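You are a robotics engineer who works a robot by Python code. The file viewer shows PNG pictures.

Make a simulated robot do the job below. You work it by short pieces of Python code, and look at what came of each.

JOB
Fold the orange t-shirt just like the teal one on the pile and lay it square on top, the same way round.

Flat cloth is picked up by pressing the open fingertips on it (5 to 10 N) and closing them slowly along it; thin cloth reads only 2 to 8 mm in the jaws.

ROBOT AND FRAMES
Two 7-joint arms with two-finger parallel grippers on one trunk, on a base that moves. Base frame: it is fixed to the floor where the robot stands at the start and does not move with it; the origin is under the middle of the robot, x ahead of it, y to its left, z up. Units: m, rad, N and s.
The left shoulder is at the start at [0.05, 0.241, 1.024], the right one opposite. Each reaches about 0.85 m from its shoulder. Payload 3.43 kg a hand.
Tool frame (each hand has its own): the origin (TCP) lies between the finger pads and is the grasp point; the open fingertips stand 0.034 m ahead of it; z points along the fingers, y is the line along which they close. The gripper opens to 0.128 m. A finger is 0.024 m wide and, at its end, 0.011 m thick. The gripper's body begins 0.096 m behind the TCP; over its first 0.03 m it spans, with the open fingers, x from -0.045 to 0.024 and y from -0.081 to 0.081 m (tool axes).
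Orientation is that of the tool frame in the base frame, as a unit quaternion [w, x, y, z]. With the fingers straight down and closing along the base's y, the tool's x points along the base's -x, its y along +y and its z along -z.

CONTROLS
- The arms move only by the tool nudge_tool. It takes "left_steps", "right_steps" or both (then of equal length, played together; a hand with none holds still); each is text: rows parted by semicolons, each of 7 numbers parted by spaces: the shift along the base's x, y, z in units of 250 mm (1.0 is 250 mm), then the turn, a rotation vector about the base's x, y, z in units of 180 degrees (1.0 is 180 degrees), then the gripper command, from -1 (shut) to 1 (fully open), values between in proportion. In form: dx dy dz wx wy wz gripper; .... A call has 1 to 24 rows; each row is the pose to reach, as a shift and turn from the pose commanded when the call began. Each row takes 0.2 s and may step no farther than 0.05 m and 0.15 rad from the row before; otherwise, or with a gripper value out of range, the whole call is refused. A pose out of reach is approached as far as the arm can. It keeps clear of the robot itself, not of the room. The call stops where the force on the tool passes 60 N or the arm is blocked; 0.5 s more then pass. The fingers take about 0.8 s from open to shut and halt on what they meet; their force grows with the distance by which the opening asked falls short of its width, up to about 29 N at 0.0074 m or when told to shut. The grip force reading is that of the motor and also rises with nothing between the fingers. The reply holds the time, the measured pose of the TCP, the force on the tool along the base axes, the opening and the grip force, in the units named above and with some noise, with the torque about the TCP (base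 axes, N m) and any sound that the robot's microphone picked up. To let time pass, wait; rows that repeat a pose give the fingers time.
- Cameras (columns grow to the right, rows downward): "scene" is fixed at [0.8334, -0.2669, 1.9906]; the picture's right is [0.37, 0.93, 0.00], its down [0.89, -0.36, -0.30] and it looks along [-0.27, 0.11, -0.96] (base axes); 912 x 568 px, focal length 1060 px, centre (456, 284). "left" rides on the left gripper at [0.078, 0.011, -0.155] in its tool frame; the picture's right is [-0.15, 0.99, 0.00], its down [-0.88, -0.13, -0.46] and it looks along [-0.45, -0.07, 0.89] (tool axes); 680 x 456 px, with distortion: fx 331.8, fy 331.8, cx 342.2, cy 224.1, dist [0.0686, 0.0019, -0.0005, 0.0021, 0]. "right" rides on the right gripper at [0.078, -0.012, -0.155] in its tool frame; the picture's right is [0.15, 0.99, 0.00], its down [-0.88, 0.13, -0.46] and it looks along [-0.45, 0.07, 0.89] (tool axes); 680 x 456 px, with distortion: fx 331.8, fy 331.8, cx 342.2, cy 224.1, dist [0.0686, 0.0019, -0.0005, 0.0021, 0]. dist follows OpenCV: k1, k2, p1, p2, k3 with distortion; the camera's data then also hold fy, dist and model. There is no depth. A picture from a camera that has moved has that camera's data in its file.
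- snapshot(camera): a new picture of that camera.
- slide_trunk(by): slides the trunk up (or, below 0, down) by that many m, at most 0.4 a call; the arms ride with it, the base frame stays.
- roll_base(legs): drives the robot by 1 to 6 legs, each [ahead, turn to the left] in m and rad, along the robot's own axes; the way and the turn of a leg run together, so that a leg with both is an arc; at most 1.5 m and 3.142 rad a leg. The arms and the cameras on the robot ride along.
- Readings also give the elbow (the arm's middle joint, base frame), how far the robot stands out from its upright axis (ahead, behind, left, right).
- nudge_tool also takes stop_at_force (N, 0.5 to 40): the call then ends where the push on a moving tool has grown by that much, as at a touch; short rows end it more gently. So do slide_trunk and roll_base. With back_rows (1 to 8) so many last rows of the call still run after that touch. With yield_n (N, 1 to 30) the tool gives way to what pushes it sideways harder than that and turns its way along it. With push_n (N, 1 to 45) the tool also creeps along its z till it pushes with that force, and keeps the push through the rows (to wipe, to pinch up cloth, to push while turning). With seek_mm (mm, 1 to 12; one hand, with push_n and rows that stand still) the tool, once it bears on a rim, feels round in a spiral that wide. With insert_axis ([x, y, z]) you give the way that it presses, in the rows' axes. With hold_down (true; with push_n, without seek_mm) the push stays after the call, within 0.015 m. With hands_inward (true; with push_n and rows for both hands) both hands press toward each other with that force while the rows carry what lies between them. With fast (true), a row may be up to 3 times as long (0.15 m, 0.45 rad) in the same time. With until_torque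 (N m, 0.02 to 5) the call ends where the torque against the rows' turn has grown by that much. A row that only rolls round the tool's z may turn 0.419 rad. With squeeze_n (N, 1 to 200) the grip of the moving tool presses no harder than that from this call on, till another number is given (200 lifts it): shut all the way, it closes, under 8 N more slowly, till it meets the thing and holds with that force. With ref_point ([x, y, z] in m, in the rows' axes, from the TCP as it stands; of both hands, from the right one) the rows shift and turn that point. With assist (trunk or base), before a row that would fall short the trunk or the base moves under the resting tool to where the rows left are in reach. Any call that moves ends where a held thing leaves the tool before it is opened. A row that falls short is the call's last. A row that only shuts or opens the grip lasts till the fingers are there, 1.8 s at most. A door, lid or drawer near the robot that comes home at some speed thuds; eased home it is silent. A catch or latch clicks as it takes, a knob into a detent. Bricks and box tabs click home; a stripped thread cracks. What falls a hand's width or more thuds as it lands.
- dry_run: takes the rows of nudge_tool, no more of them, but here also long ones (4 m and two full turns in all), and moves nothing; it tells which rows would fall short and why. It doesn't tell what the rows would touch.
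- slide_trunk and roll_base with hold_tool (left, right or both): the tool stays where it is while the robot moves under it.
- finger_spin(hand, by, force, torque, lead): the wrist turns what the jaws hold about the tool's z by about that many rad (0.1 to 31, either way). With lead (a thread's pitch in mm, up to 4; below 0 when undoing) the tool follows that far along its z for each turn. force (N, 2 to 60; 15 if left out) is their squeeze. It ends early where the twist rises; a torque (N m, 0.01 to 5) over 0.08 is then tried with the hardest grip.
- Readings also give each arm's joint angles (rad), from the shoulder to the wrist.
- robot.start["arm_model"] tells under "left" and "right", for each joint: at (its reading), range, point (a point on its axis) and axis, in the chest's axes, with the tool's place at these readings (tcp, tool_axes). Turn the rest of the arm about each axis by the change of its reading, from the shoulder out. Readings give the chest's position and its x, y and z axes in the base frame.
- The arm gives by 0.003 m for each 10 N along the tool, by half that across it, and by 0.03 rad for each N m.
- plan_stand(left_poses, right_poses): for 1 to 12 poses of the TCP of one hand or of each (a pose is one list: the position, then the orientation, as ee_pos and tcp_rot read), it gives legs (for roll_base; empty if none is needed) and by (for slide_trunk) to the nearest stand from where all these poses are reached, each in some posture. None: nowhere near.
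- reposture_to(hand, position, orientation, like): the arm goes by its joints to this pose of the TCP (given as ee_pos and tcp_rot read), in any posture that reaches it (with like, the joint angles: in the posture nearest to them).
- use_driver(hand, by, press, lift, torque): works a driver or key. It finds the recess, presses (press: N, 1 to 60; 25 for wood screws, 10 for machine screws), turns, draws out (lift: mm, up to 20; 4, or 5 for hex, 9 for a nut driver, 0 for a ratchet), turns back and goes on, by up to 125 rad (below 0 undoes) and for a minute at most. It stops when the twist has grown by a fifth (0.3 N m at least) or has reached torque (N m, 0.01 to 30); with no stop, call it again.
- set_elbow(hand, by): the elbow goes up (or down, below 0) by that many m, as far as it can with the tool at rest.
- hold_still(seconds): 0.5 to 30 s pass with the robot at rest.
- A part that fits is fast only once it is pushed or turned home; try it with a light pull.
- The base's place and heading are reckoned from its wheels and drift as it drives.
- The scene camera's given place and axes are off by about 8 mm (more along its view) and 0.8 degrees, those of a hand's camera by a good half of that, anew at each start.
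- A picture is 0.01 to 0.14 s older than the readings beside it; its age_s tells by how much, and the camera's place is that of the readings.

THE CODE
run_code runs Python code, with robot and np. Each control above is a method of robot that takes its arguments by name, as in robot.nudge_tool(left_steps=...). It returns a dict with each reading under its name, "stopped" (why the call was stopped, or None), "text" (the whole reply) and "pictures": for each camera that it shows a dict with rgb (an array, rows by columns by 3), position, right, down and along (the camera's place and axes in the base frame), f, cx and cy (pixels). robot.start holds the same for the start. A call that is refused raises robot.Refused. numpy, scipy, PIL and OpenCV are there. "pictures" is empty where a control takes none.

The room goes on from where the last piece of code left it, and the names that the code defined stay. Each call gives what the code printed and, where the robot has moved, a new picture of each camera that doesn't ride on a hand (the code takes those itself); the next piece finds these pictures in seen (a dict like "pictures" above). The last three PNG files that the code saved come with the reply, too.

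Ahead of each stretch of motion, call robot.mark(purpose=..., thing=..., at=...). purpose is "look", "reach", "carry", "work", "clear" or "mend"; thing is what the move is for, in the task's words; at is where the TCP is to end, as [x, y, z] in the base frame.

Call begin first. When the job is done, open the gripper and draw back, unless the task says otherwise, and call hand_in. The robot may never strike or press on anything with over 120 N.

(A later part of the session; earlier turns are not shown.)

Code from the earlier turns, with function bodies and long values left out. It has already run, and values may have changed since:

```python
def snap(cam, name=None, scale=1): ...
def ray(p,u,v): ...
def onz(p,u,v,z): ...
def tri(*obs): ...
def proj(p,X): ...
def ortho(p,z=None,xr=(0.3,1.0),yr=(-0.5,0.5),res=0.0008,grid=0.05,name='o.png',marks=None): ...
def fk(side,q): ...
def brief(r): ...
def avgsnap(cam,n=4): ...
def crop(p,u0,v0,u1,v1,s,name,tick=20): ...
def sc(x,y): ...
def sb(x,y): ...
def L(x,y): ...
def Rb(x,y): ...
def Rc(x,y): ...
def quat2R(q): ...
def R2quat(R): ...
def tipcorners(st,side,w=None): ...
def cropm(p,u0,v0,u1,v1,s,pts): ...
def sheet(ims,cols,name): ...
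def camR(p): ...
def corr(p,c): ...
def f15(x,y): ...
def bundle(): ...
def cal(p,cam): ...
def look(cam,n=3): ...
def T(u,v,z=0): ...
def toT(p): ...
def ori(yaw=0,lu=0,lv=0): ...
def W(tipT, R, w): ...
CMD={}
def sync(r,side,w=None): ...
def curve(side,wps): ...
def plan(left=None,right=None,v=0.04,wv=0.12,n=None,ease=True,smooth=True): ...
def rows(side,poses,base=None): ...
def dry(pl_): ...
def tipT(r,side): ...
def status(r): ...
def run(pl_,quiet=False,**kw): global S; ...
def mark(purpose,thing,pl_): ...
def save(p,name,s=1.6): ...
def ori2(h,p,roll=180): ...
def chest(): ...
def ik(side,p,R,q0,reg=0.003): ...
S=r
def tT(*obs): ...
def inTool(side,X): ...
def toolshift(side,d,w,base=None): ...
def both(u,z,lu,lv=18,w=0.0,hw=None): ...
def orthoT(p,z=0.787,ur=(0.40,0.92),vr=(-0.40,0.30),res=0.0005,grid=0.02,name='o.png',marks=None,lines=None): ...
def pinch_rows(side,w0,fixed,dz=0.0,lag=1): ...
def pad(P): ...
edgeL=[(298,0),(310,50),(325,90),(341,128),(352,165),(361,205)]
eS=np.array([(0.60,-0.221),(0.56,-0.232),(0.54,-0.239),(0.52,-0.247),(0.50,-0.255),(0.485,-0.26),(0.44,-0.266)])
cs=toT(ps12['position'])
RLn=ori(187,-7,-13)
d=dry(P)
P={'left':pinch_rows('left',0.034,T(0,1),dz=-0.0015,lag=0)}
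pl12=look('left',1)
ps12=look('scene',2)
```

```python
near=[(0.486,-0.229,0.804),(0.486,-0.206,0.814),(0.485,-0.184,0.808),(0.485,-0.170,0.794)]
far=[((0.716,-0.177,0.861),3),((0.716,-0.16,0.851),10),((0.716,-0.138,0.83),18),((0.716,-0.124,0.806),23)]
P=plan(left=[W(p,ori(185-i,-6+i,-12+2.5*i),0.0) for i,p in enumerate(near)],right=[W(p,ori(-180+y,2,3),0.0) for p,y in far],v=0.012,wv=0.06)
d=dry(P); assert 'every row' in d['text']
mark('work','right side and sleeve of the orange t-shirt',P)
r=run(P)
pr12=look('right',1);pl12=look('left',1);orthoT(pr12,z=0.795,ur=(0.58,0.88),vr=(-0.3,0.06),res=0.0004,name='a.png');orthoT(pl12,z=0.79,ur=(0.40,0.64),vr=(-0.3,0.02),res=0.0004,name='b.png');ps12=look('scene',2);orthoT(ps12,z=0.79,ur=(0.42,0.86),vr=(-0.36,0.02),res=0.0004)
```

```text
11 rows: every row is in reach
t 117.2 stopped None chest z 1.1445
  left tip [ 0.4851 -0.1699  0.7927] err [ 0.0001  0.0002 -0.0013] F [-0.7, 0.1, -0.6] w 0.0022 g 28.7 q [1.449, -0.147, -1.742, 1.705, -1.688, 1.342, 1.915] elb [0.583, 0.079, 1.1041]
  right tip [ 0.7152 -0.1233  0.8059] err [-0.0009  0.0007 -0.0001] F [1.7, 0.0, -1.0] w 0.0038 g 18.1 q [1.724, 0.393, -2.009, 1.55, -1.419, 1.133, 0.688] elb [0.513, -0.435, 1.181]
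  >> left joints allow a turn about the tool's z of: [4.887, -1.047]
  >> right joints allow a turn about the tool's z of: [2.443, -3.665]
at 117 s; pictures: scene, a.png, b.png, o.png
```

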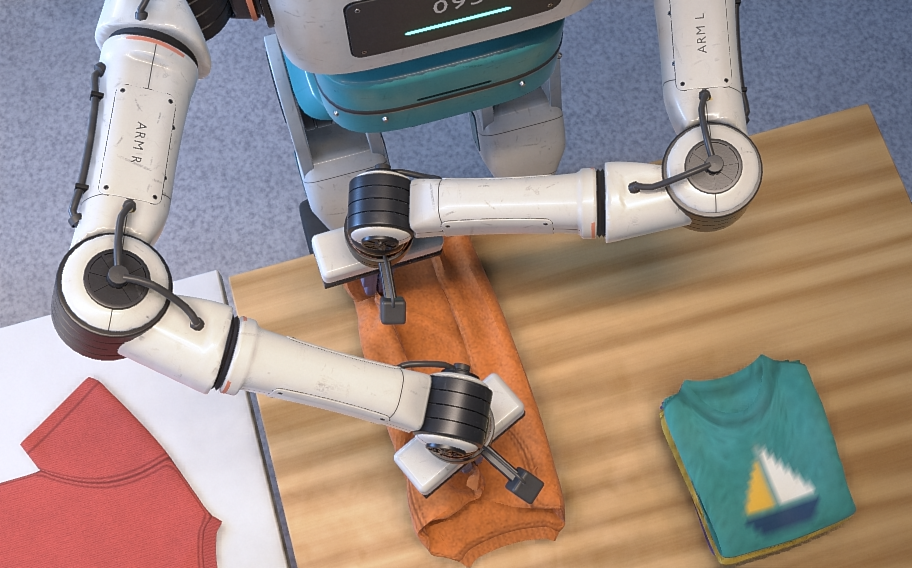

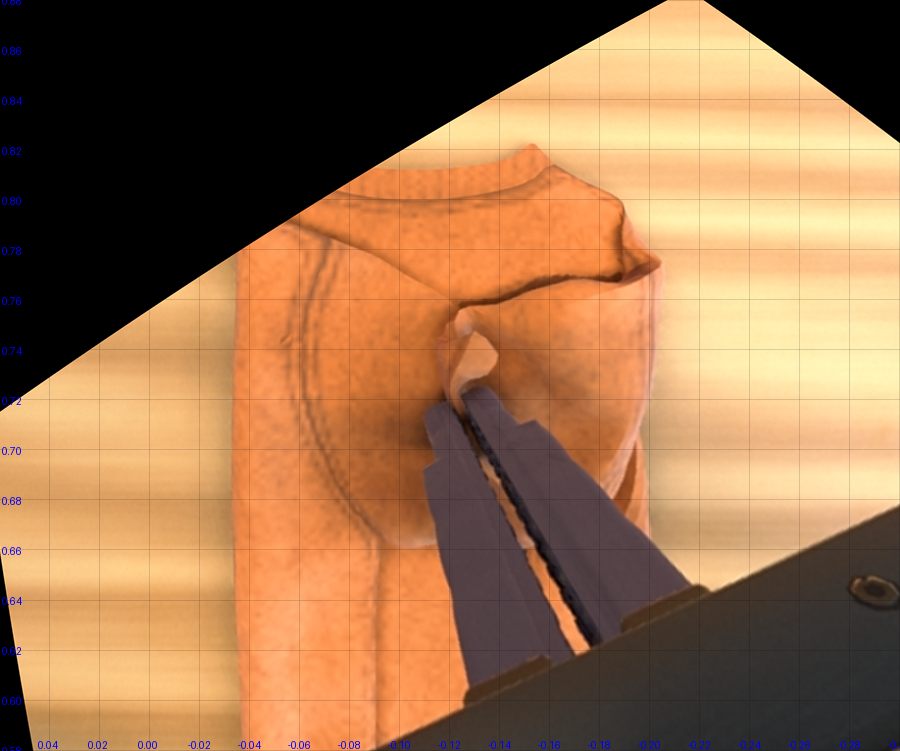

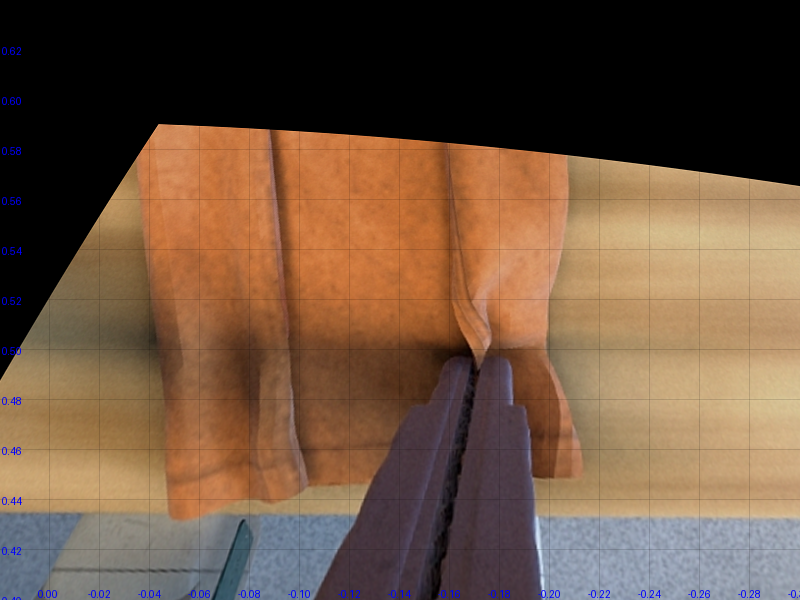

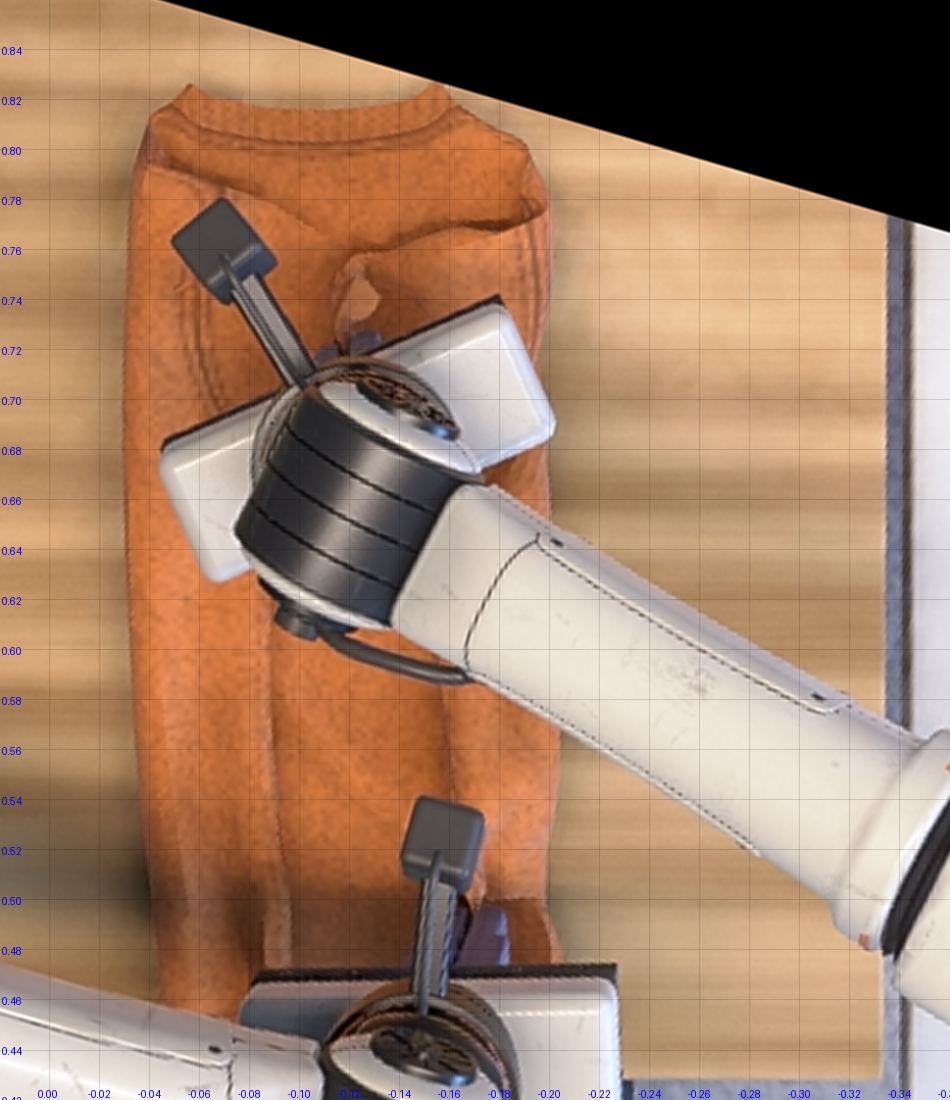

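```python
Rf=ori(-180+25,2,3); Ln=ori(182,-3,-4)
P=plan(left=[W((0.485,-0.166,0.793),Ln,0.0)],right=[W((0.714,-0.104,0.803),Rf,0.0)],n=4,ease=False)
mark('work','right side and sleeve of the orange t-shirt',P)
r=run(P)
pr12=look('right',1);orthoT(pr12,z=0.795,ur=(0.58,0.88),vr=(-0.3,0.06),res=0.0004,name='a.png');ps12=look('scene',2);orthoT(ps12,z=0.79,ur=(0.42,0.86),vr=(-0.36,0.02),res=0.0004)
```

```text
t 118.4 stopped None chest z 1.1447
  left tip [ 0.4849 -0.1667  0.7921] err [ 0.0001 -0.0005 -0.001 ] F [-0.5, -1.5, 0.4] w 0.0022 g 28.9 q [1.447, -0.143, -1.742, 1.705, -1.679, 1.349, 1.908] elb [0.583, 0.081, 1.104]
  right tip [ 0.714  -0.1034  0.803 ] err [-0.      0.0005 -0.    ] F [1.1, -0.1, -1.1] w 0.0038 g 18.0 q [1.723, 0.333, -2.018, 1.518, -1.403, 1.121, 0.675] elb [0.521, -0.418, 1.181]
  >> left joints allow a turn about the tool's z of: [4.887, -1.047]
  >> right joints allow a turn about the tool's z of: [2.443, -3.665]
at 118 s; pictures: scene, a.png, o.png
```

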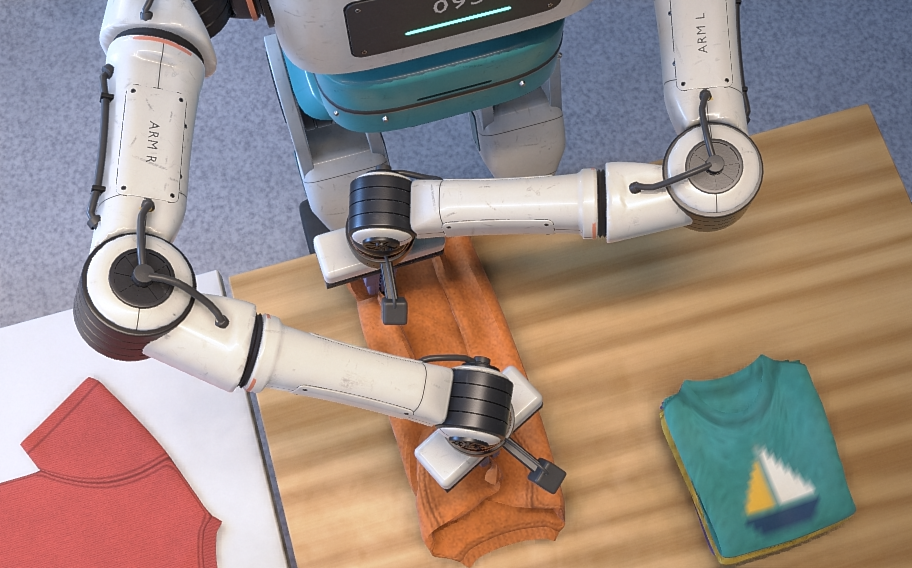

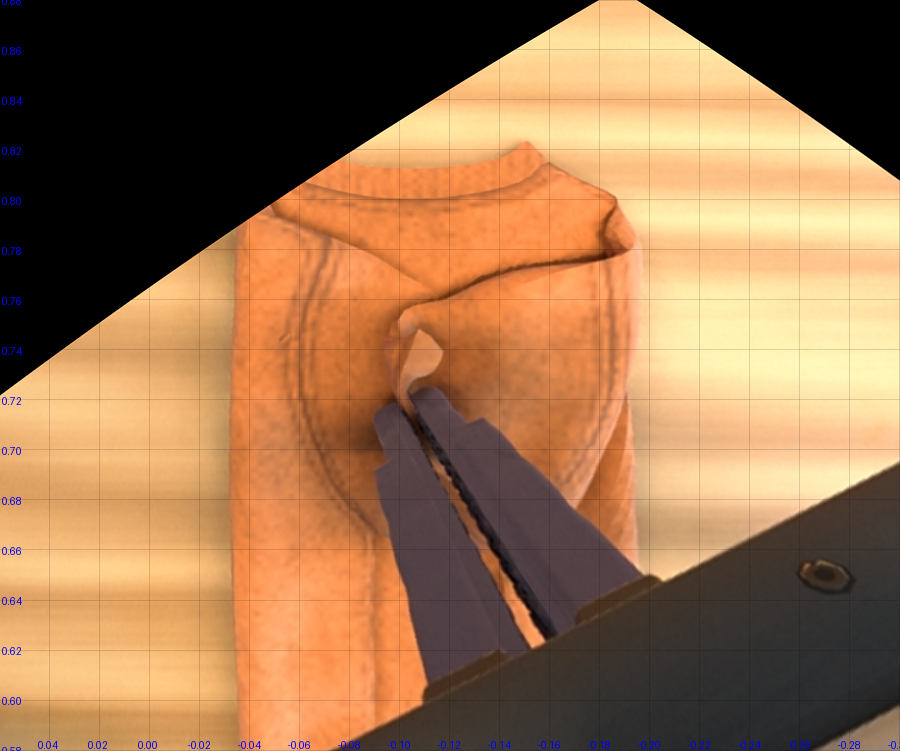

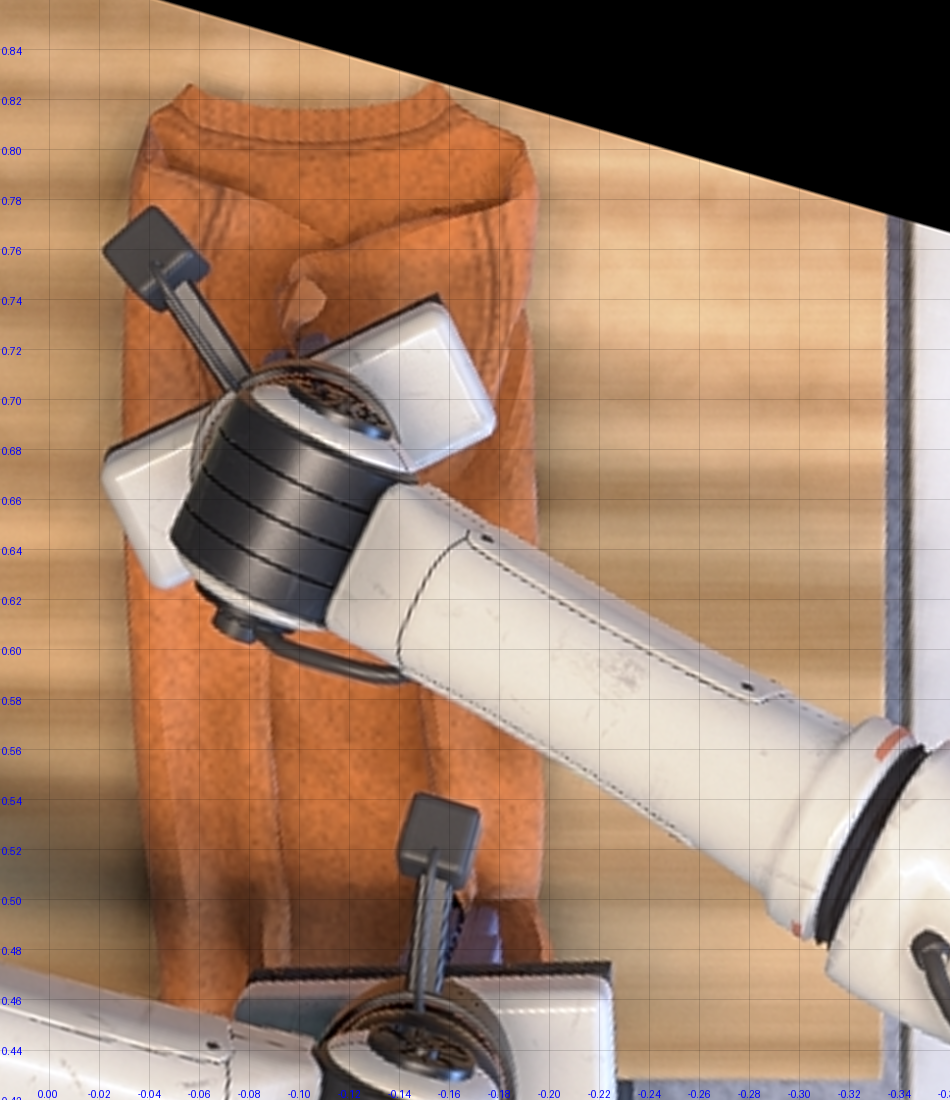

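```python
def seq(pts,R,w): return [W(p,R,w) for p in pts]
P={'right':seq([(0.714,-0.103,0.803),(0.713,-0.099,0.803),(0.710,-0.091,0.803),(0.707,-0.083,0.803),(0.704,-0.076,0.804),(0.702,-0.070,0.806)],Rf,0.034),
   'left':seq([(0.485,-0.165,0.793),(0.485,-0.161,0.793),(0.485,-0.153,0.794),(0.485,-0.145,0.795),(0.485,-0.138,0.796),(0.485,-0.132,0.798)],Ln,0.03)}
mark('clear','right side and sleeve of the orange t-shirt',P)
r=run(P)
pr12=look('right',1);pl12=look('left',1);save(pl12,'left.png',1.8);save(pr12,'right.png',1.8)
```

```text
t 119.9 stopped None chest z 1.1447
  left tip [ 0.4847 -0.1324  0.7967] err [-0.0002 -0.0002 -0.0014] F [1.2, -0.8, -0.8] w 0.0301 g 0.1 q [1.464, -0.037, -1.744, 1.834, -1.686, 1.347, 1.93] elb [0.592, 0.113, 1.108]
  right tip [ 0.7016 -0.0693  0.8053] err [-0.0003  0.0006 -0.0007] F [0.9, -0.5, -2.0] w 0.0337 g 0.1 q [1.721, 0.255, -2.002, 1.515, -1.405, 1.127, 0.754] elb [0.529, -0.395, 1.182]
  >> left joints allow a turn about the tool's z of: [4.887, -1.047]
  >> right joints allow a turn about the tool's z of: [2.269, -3.665]
at 120 s; pictures: scene, left.png, right.png
```

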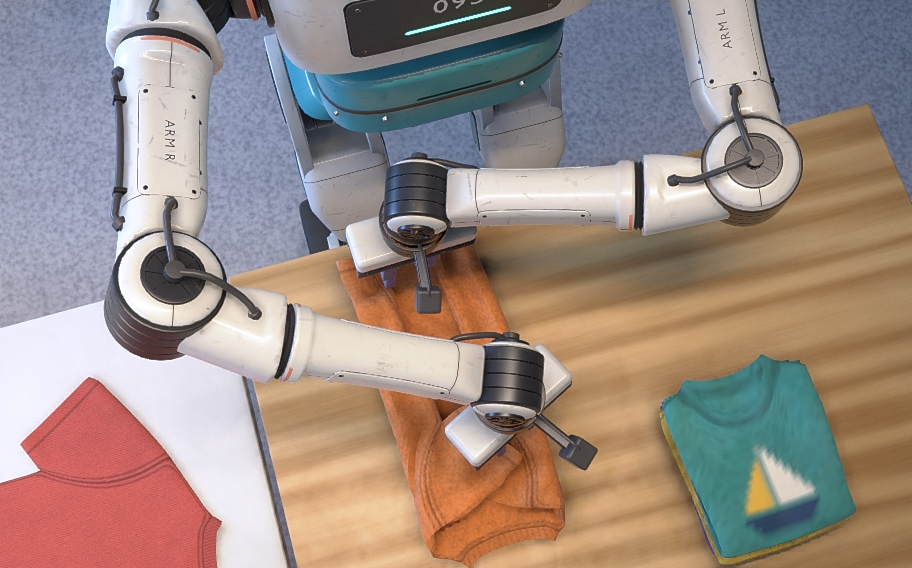

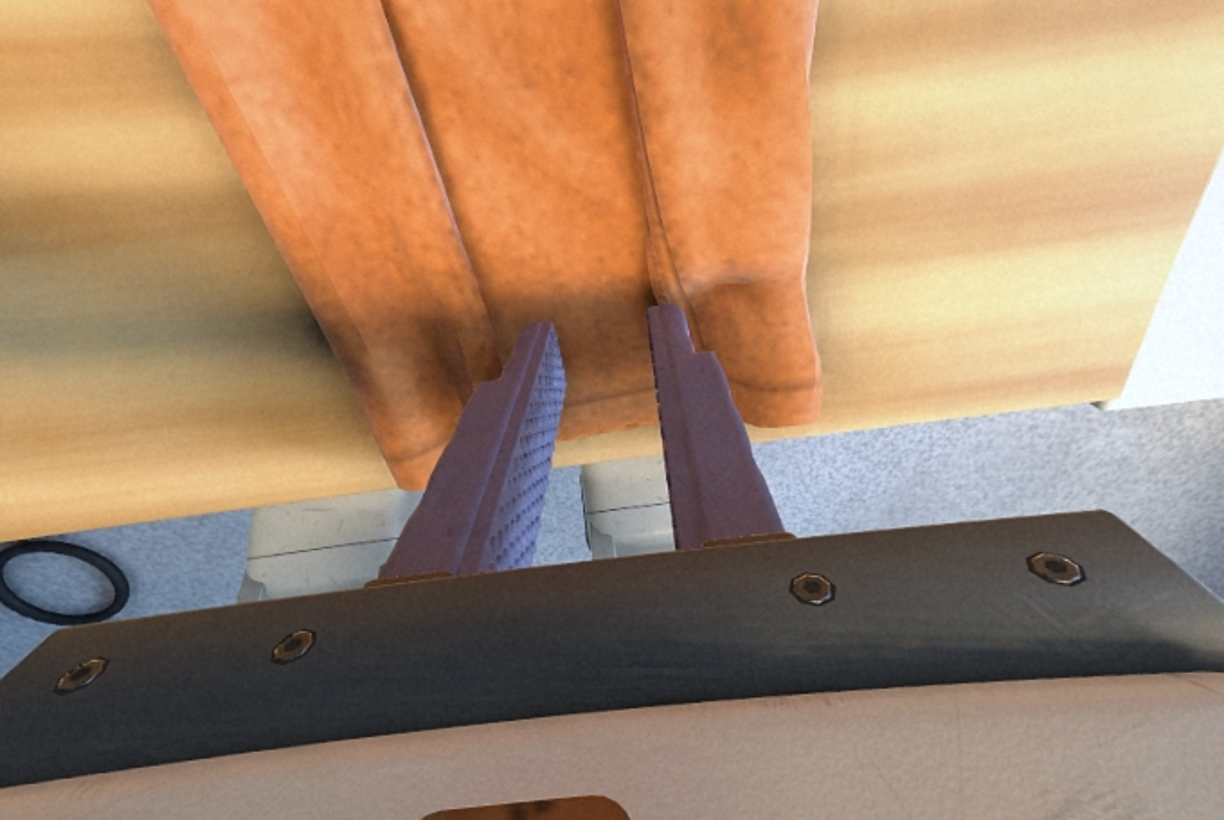

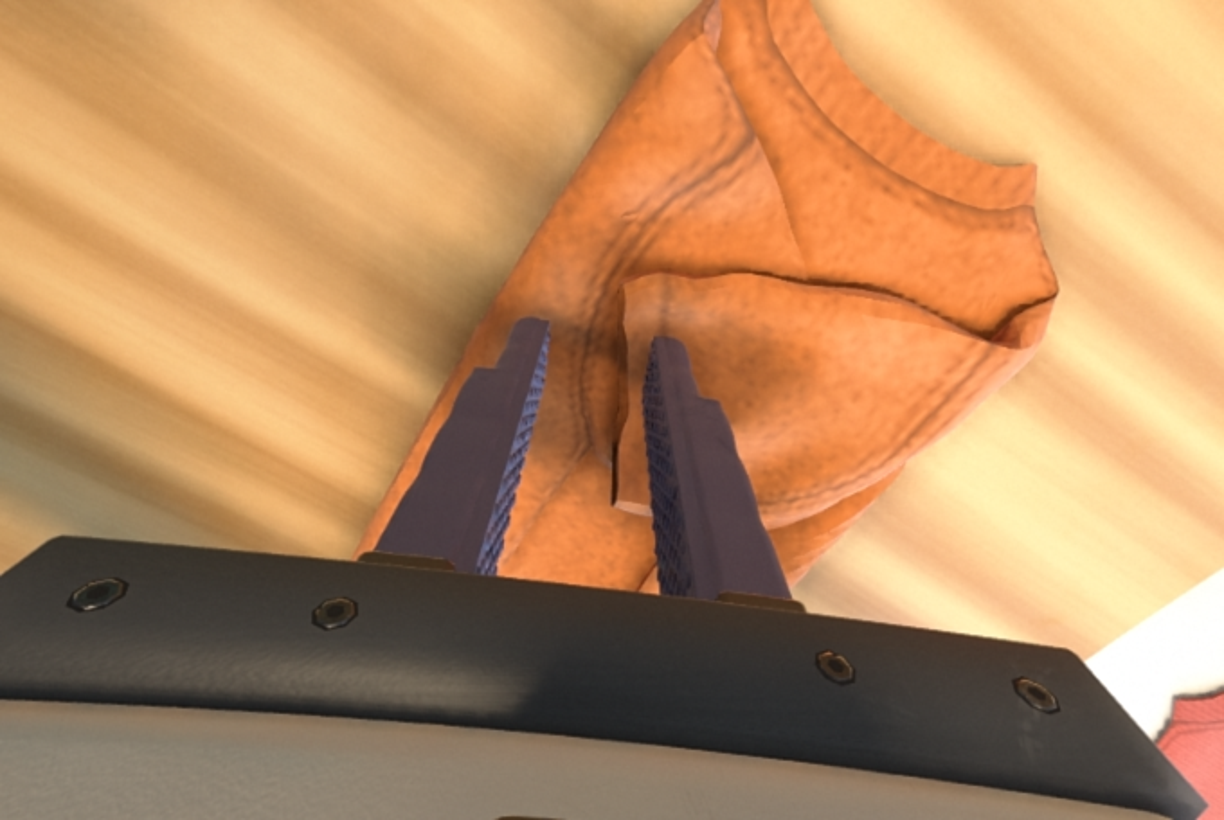

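```python
def tipz(R,w): # heights of the low corners of the two inner faces relative to the tip centre, keyed near/far
    out={}
    for sy in(-1,1):
        c=[R@np.array([sx*0.012,sy*w/2,0]) for sx in(-1,1)]
        lowc=min(c,key=lambda x:x[2]); out['far' if toT(R[:,1])[0]*sy>0 else 'near']=toT(lowc).round(4)
    return out
RLh=ori(90-14,0,-20); RRh=ori(-90+20,-3,22)
print(tipz(RLh,0.042),tipz(RRh,0.042))
wl=[W((0.483,-0.12,0.825),ori(175,-3,-8),0.032),W((0.452,-0.064,0.825),ori(90-14,-4,-20),0.042)]
wr=[W((0.69,-0.075,0.84),ori(-150,0,5),0.036),W((0.462,-0.19,0.825),ori(-90+20,-10,22),0.042)]
Ph=plan(left=wl,right=wr,v=0.035,wv=0.125)
d=dry(Ph)
Pt=plan(left=wl+[W((0.447,-0.065,0.79),RLh,0.042)],right=wr+[W((0.458,-0.19,0.79),RRh,0.042)],v=0.035,wv=0.125)
d=dry(Pt)
for s,tp in (('left',W((0.795,-0.045,0.792),ori(90+22,-6,-22),0.05)),('right',W((0.795,-0.185,0.792),ori(-90-22,-6,22),0.05))):
    print(s,tipz(tp[1],0.05),ik(s,tp[0],tp[1],np.array([1.7,0.2,-2.0,0.8,-1,1.2,-0.8])))
```

```text
{'far': array([ 0.0233,  0.0062, -0.0022]), 'near': array([-0.0175,  0.0157, -0.0057])} {'near': array([-0.0158, -0.0173, -0.0061]), 'far': array([ 0.0238, -0.0036, -0.0028])}
19 rows: every row is in reach
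20 rows: every row is in reach
left {'far': array([ 0.0182,  0.0186, -0.0096]), 'near': array([-0.0276,  0.0022,  0.0022])} (array([ 1.5267,  0.0845, -1.957 ,  0.7515, -0.9041,  1.1532, -0.686 ]), np.float64(1.1192363711384917e-05), np.float64(0.4859024486153244), array([0.5803, 0.2138, 1.1235]))
right {'near': array([-0.0276, -0.0022,  0.0022]), 'far': array([ 0.0182, -0.0186, -0.0096])} (array([ 1.5568,  0.4289, -1.9745,  0.909 , -0.8989,  1.2048, -0.899 ]), np.float64(1.525964688490702e-05), np.float64(0.5911084204712775), array([ 0.5551, -0.3882,  1.1328]))
at 120 s; pictures: scene
```

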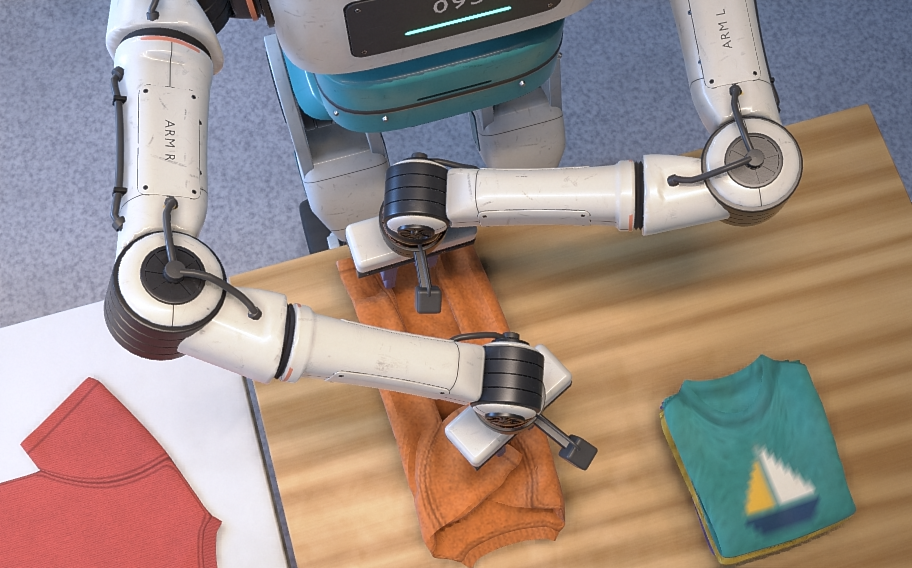

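```python
mark('reach','hem of the orange t-shirt',Ph)
r=run(Ph)
pr13=look('right',2);pl13=look('left',2);ps13=look('scene',3)
orthoT(ps13,z=0.79,ur=(0.40,0.86),vr=(-0.32,0.06),res=0.0004)
sheet([orthoT(pl13,z=0.787,ur=(0.40,0.56),vr=(-0.24,0.0),res=0.0003,grid=0.01,name=None),orthoT(pr13,z=0.787,ur=(0.40,0.56),vr=(-0.24,0.0),res=0.0003,grid=0.01,name=None)],1,'a.png')
```

```text
t 124.2 stopped None chest z 1.1483
  left tip [ 0.452  -0.0636  0.8236] err [ 0.0002  0.0003 -0.0014] F [1.0, 0.2, -1.0] w 0.0421 g 0.0 q [1.564, 0.389, -1.852, 2.325, -1.848, 1.025, 0.178] elb [0.5949, 0.244, 1.141]
  right tip [ 0.4617 -0.1898  0.8245] err [-0.0002  0.0002 -0.0005] F [1.5, -0.7, -0.8] w 0.0427 g 0.1 q [1.651, 1.201, -1.997, 2.416, -1.48, 1.031, -0.824] elb [0.332, -0.596, 1.15]
  >> left joints allow a turn about the tool's z of: [3.316, -2.967]
  >> right joints allow a turn about the tool's z of: [3.84, -2.094]
at 124 s; pictures: scene, o.png, a.png
```

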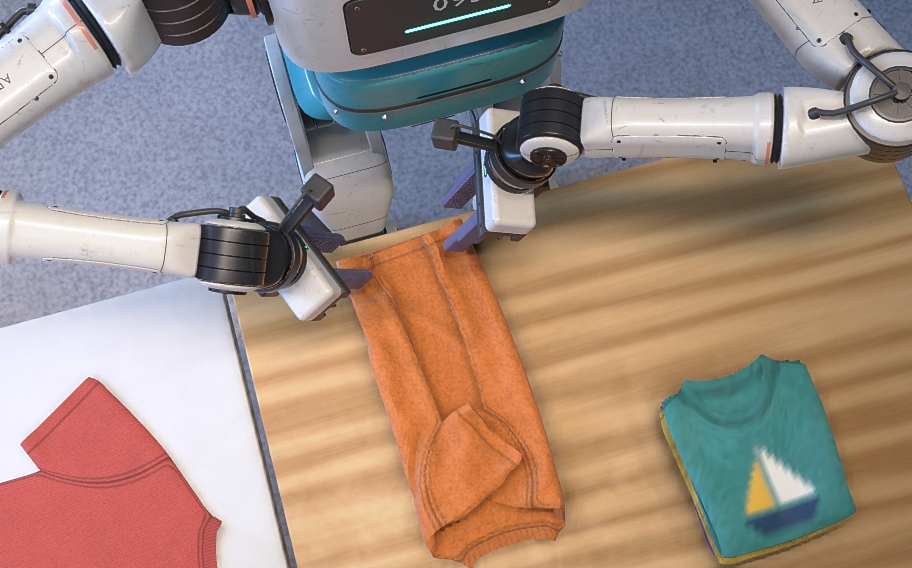

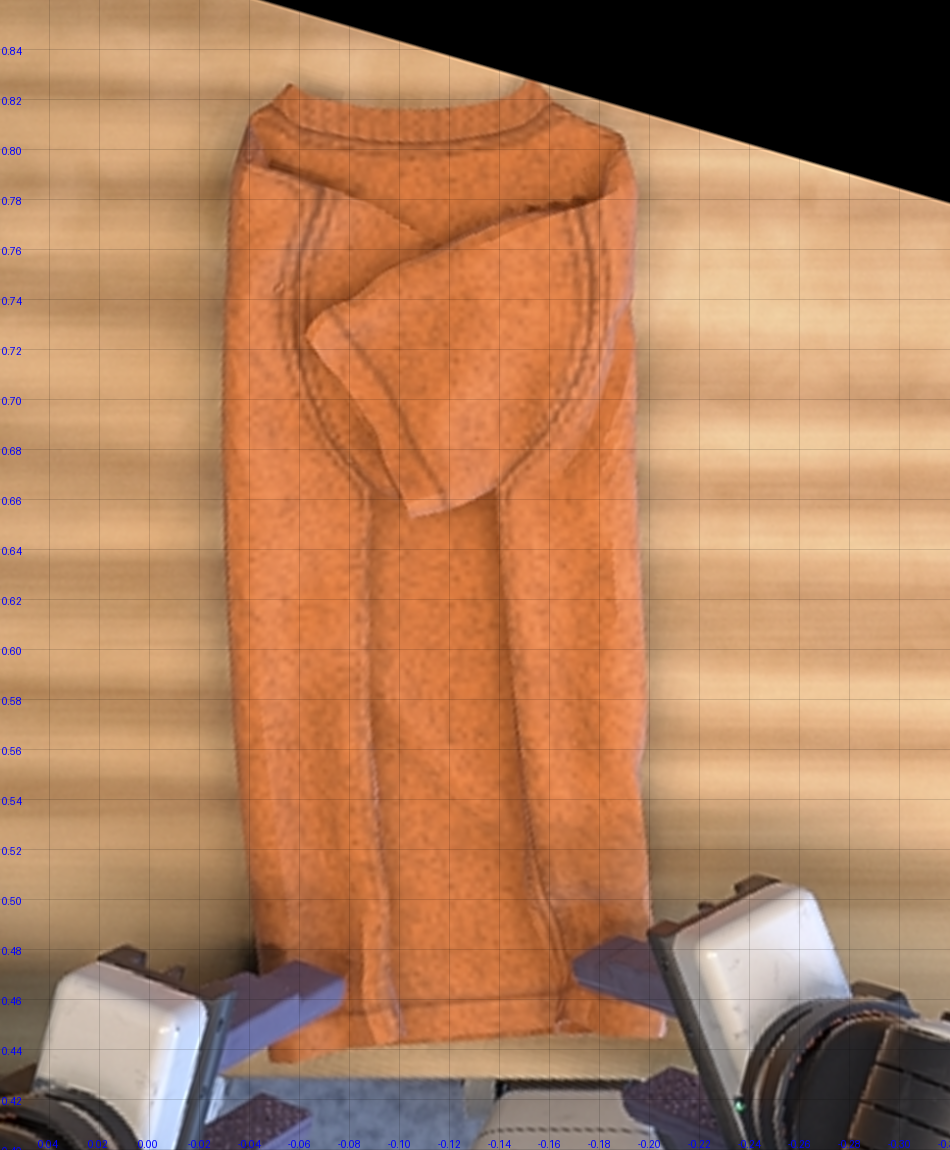

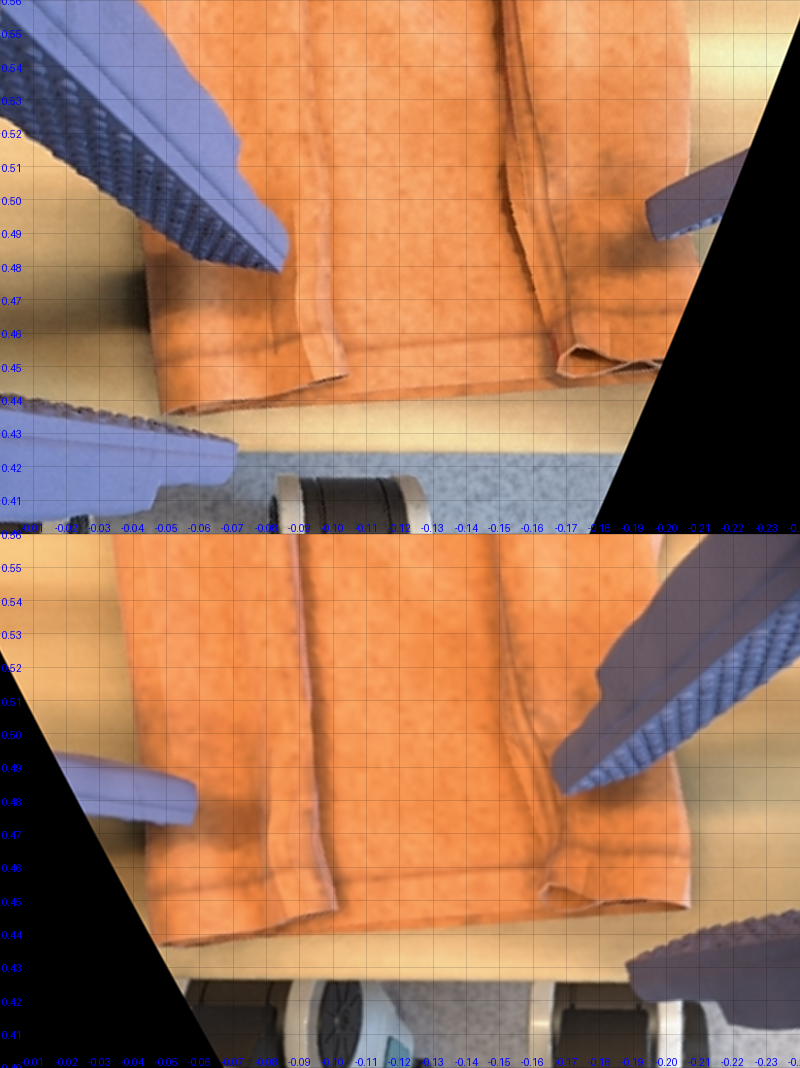

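```python
P=plan(left=[W((0.448,-0.0665,0.80),RLh,0.042),W((0.448,-0.067,0.790),RLh,0.042)],right=[W((0.458,-0.1875,0.80),ori(-70,-5,22),0.042),W((0.458,-0.187,0.791),RRh,0.042)],v=0.012,wv=0.06)
d=dry(P); assert 'every row' in d['text']
mark('reach','hem of the orange t-shirt',P)
r=run(P,quiet=True)
r=run({s:[CMD[s]]*6 for s in('left','right')},push_n=5)
pl12=look('left',1);pr12=look('right',1);sheet([cropm(pl12,240,100,430,280,3.6,[]),cropm(pr12,240,100,430,280,3.6,[])],2,'a.png')
```

```text
5 rows: every row is in reach
t 127.1 stopped None chest z 1.144
  left tip [ 0.4479 -0.0679  0.7862] err [0. 0. 0.] F [2.3, 1.5, 6.3] w 0.0421 g 0.0 q [1.503, 0.323, -1.943, 2.332, -2.08, 1.04, 0.323] elb [0.597, 0.224, 1.116]
  right tip [ 0.4577 -0.1844  0.7869] err [0. 0. 0.] F [1.4, -1.6, 5.7] w 0.0425 g 0.0 q [1.59, 1.206, -2.114, 2.499, -1.836, 0.901, -0.646] elb [0.329, -0.597, 1.136]
  >> left joints allow a turn about the tool's z of: [0.698, -3.491]
  >> right joints allow a turn about the tool's z of: [3.665, -2.443]
at 128 s; pictures: scene, a.png
```

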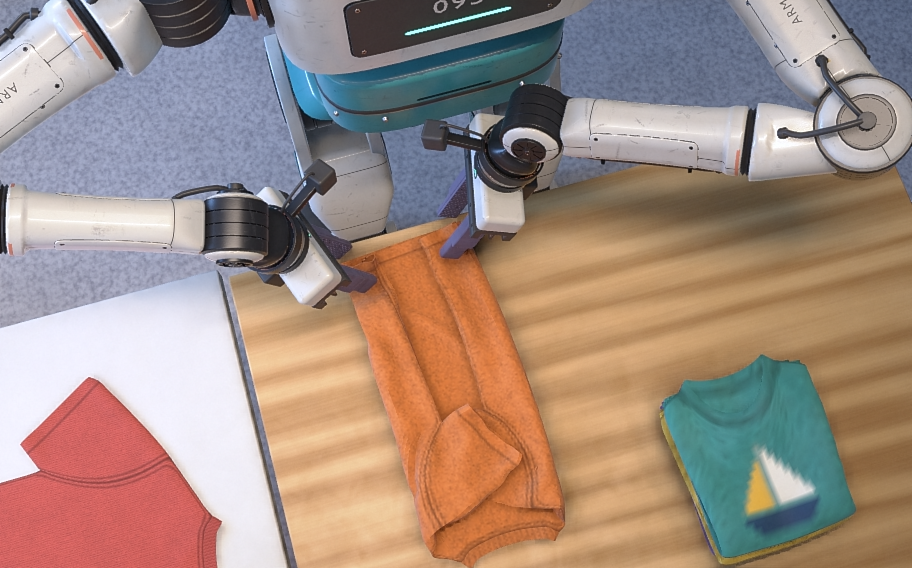

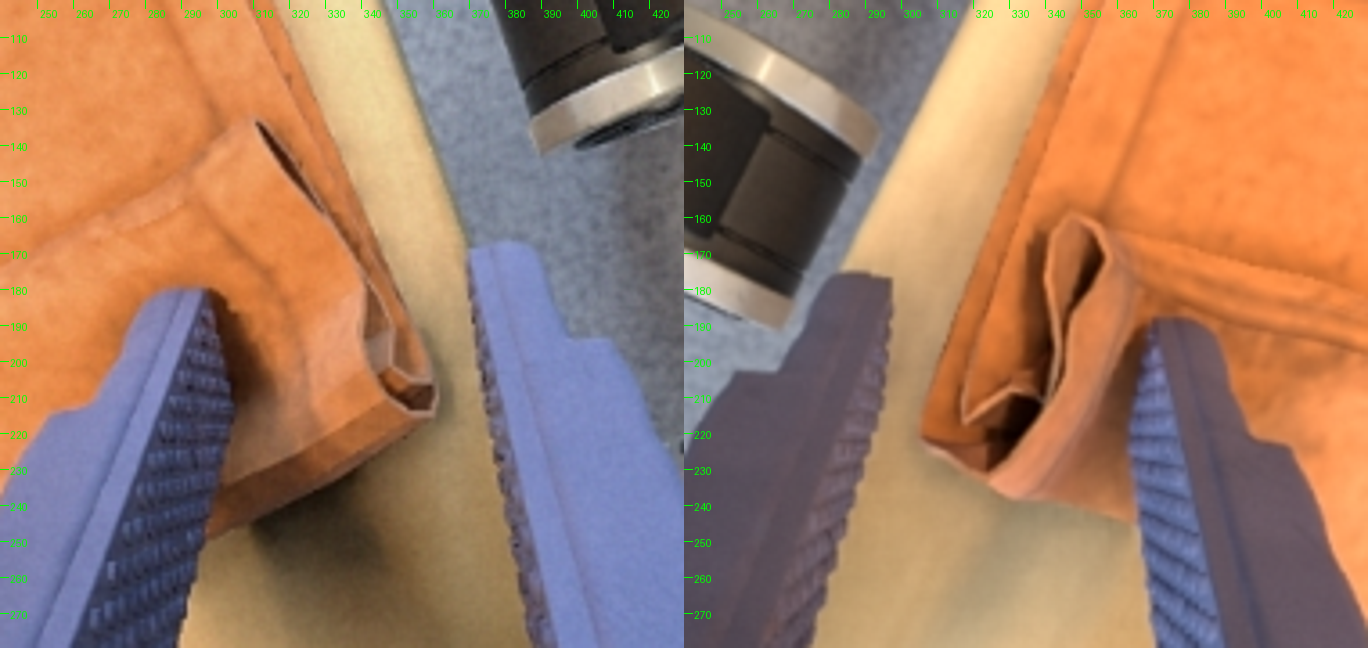

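```python
P=pad({'left':pinch_rows('left',0.042,T(1,0),dz=0.0,lag=0),'right':pinch_rows('right',0.042,T(1,0),dz=0.0,lag=0)})
mark('reach','hem of the orange t-shirt',P)
r=run(P)
pl12=look('left',1);pr12=look('right',1);sheet([cropm(pl12,240,70,430,260,3.6,[]),cropm(pr12,240,70,430,260,3.6,[])],2,'a.png')
ps13=look('scene',3);orthoT(ps13,z=0.79,ur=(0.40,0.86),vr=(-0.32,0.06),res=0.0004)
```

```text
t 129.4 stopped None chest z 1.1439
  left tip [ 0.466  -0.0728  0.7877] err [-0.0003 -0.0005 -0.    ] F [0.1, -0.8, 1.3] w 0.0056 g 20.9 q [1.517, 0.33, -1.927, 2.276, -2.019, 1.016, 0.25] elb [0.597, 0.227, 1.121]
  right tip [ 0.4744 -0.1777  0.7884] err [-0.001   0.0004 -0.0001] F [0.7, -0.9, 0.8] w 0.005 g 29.2 q [1.595, 1.154, -2.082, 2.447, -1.784, 0.897, -0.66] elb [0.345, -0.591, 1.138]
  >> left joints allow a turn about the tool's z of: [4.189, -3.491]
  >> right joints allow a turn about the tool's z of: [3.665, -2.443]
at 130 s; pictures: scene, a.png, o.png
```

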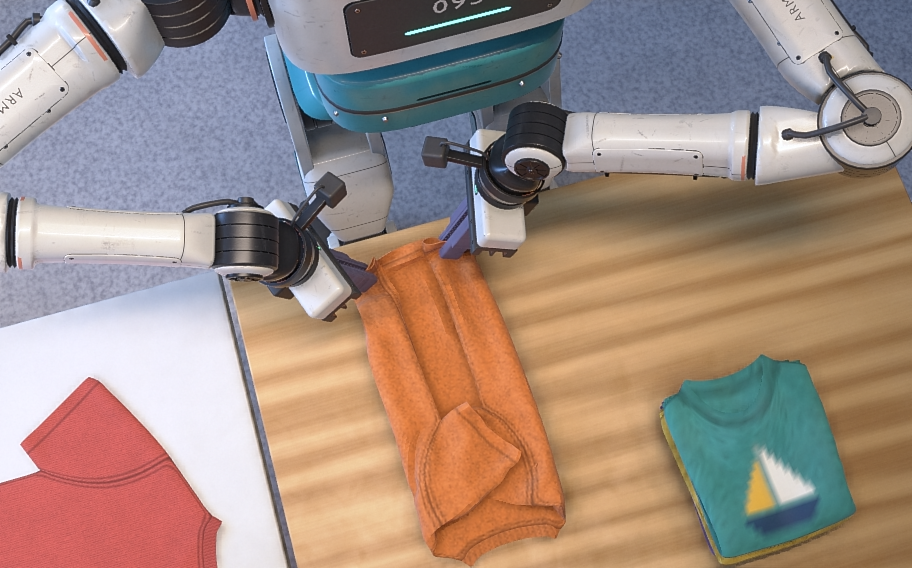

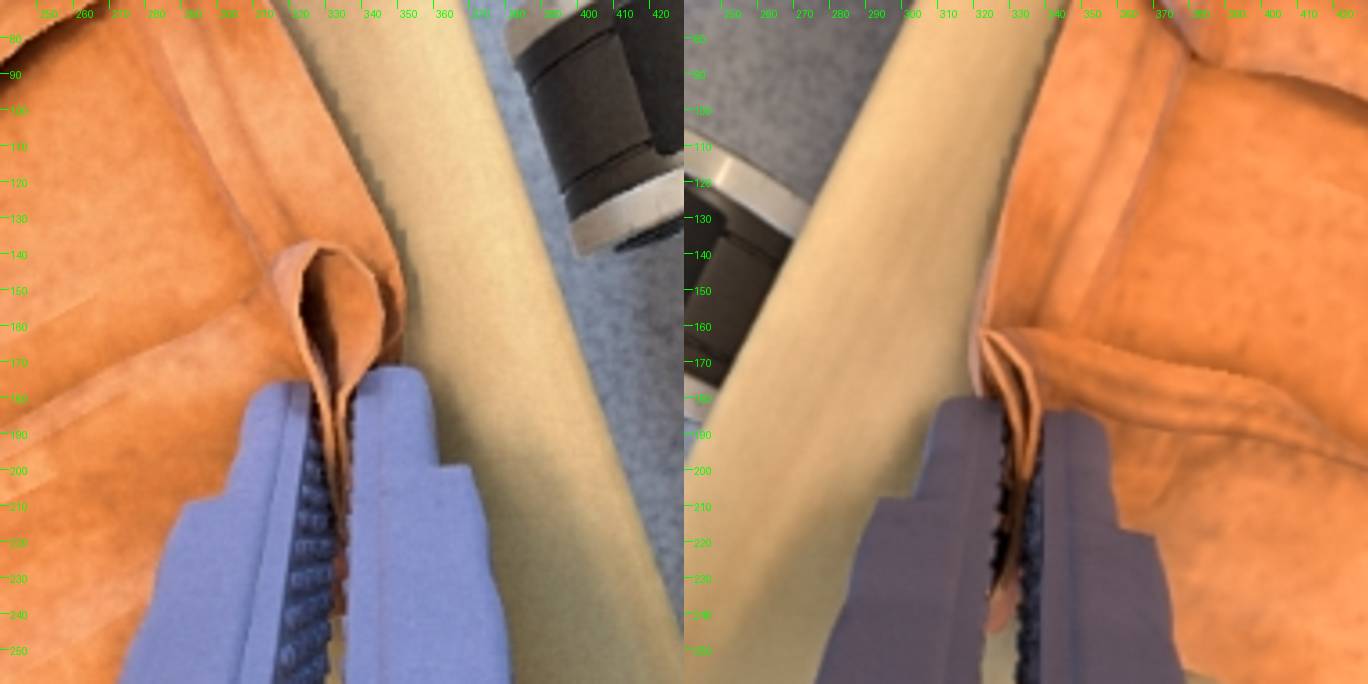

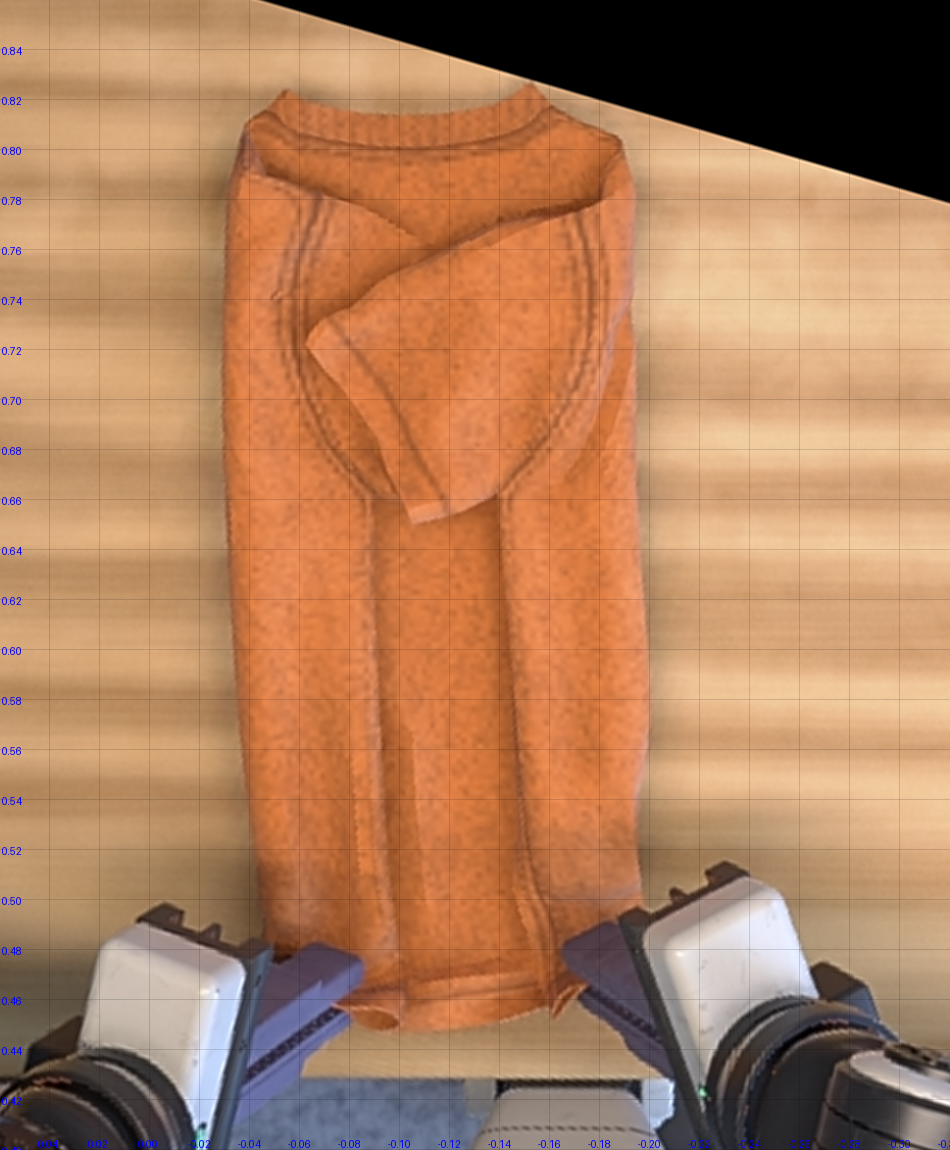

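```python
sync(S,'left');sync(S,'right')
arc=[(0.487,0.835,0.05,3,24),(0.55,0.893,0.25,6,28),(0.63,0.912,0.5,0,30),(0.71,0.888,0.78,-5,27),(0.753,0.846,0.95,-6,24),(0.771,0.812,1.0,-6,22)]
wl=[];wr=[]
for u,z,f,lu,lv in arc:
    vc=-0.1255+0.0125*f
    wl.append(W((u-0.004*(1-f)-0.001,vc+0.0555,z),ori(76+36*f,lu,-lv),0.0))
    wr.append(W((u+0.004*(1-f)+0.001,vc-0.0555,z),ori(-70-42*f,lu-6*(1-f)**4,lv+2*(1-f)),0.0))
P=plan(left=wl,right=wr,v=0.027,wv=0.1)
d=dry(P); assert 'every row' in d['text']
mark('work','hem half of the orange t-shirt',P)
r=run(P)
pl14=look('left',1);pr14=look('right',1);save(pl14,'left.png',1.8);save(pr14,'right.png',1.8)
ps13=look('scene',3);orthoT(ps13,z=0.795,ur=(0.56,0.86),vr=(-0.32,0.06),res=0.0004)
```

```text
19 rows: every row is in reach
t 133.8 stopped None chest z 1.1447
  left tip [ 0.7702 -0.0576  0.8103] err [-0.0001 -0.0001 -0.0016] F [0.1, 0.4, 0.1] w 0.0052 g 19.9 q [1.466, 0.185, -1.688, 0.977, -1.222, 1.204, -0.478] elb [0.6, 0.18, 1.11]
  right tip [ 0.7728 -0.1685  0.8099] err [ 0.0007 -0.0002 -0.0021] F [2.5, -1.1, -0.5] w 0.005 g 28.8 q [1.583, 0.501, -1.909, 1.1, -0.991, 1.187, -0.763] elb [0.5, -0.464, 1.141]
  >> left joints allow a turn about the tool's z of: [2.443, -3.665]
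  >> right joints allow a turn about the tool's z of: [4.014, -2.269]
at 135 s; pictures: scene, left.png, right.png, o.png
```

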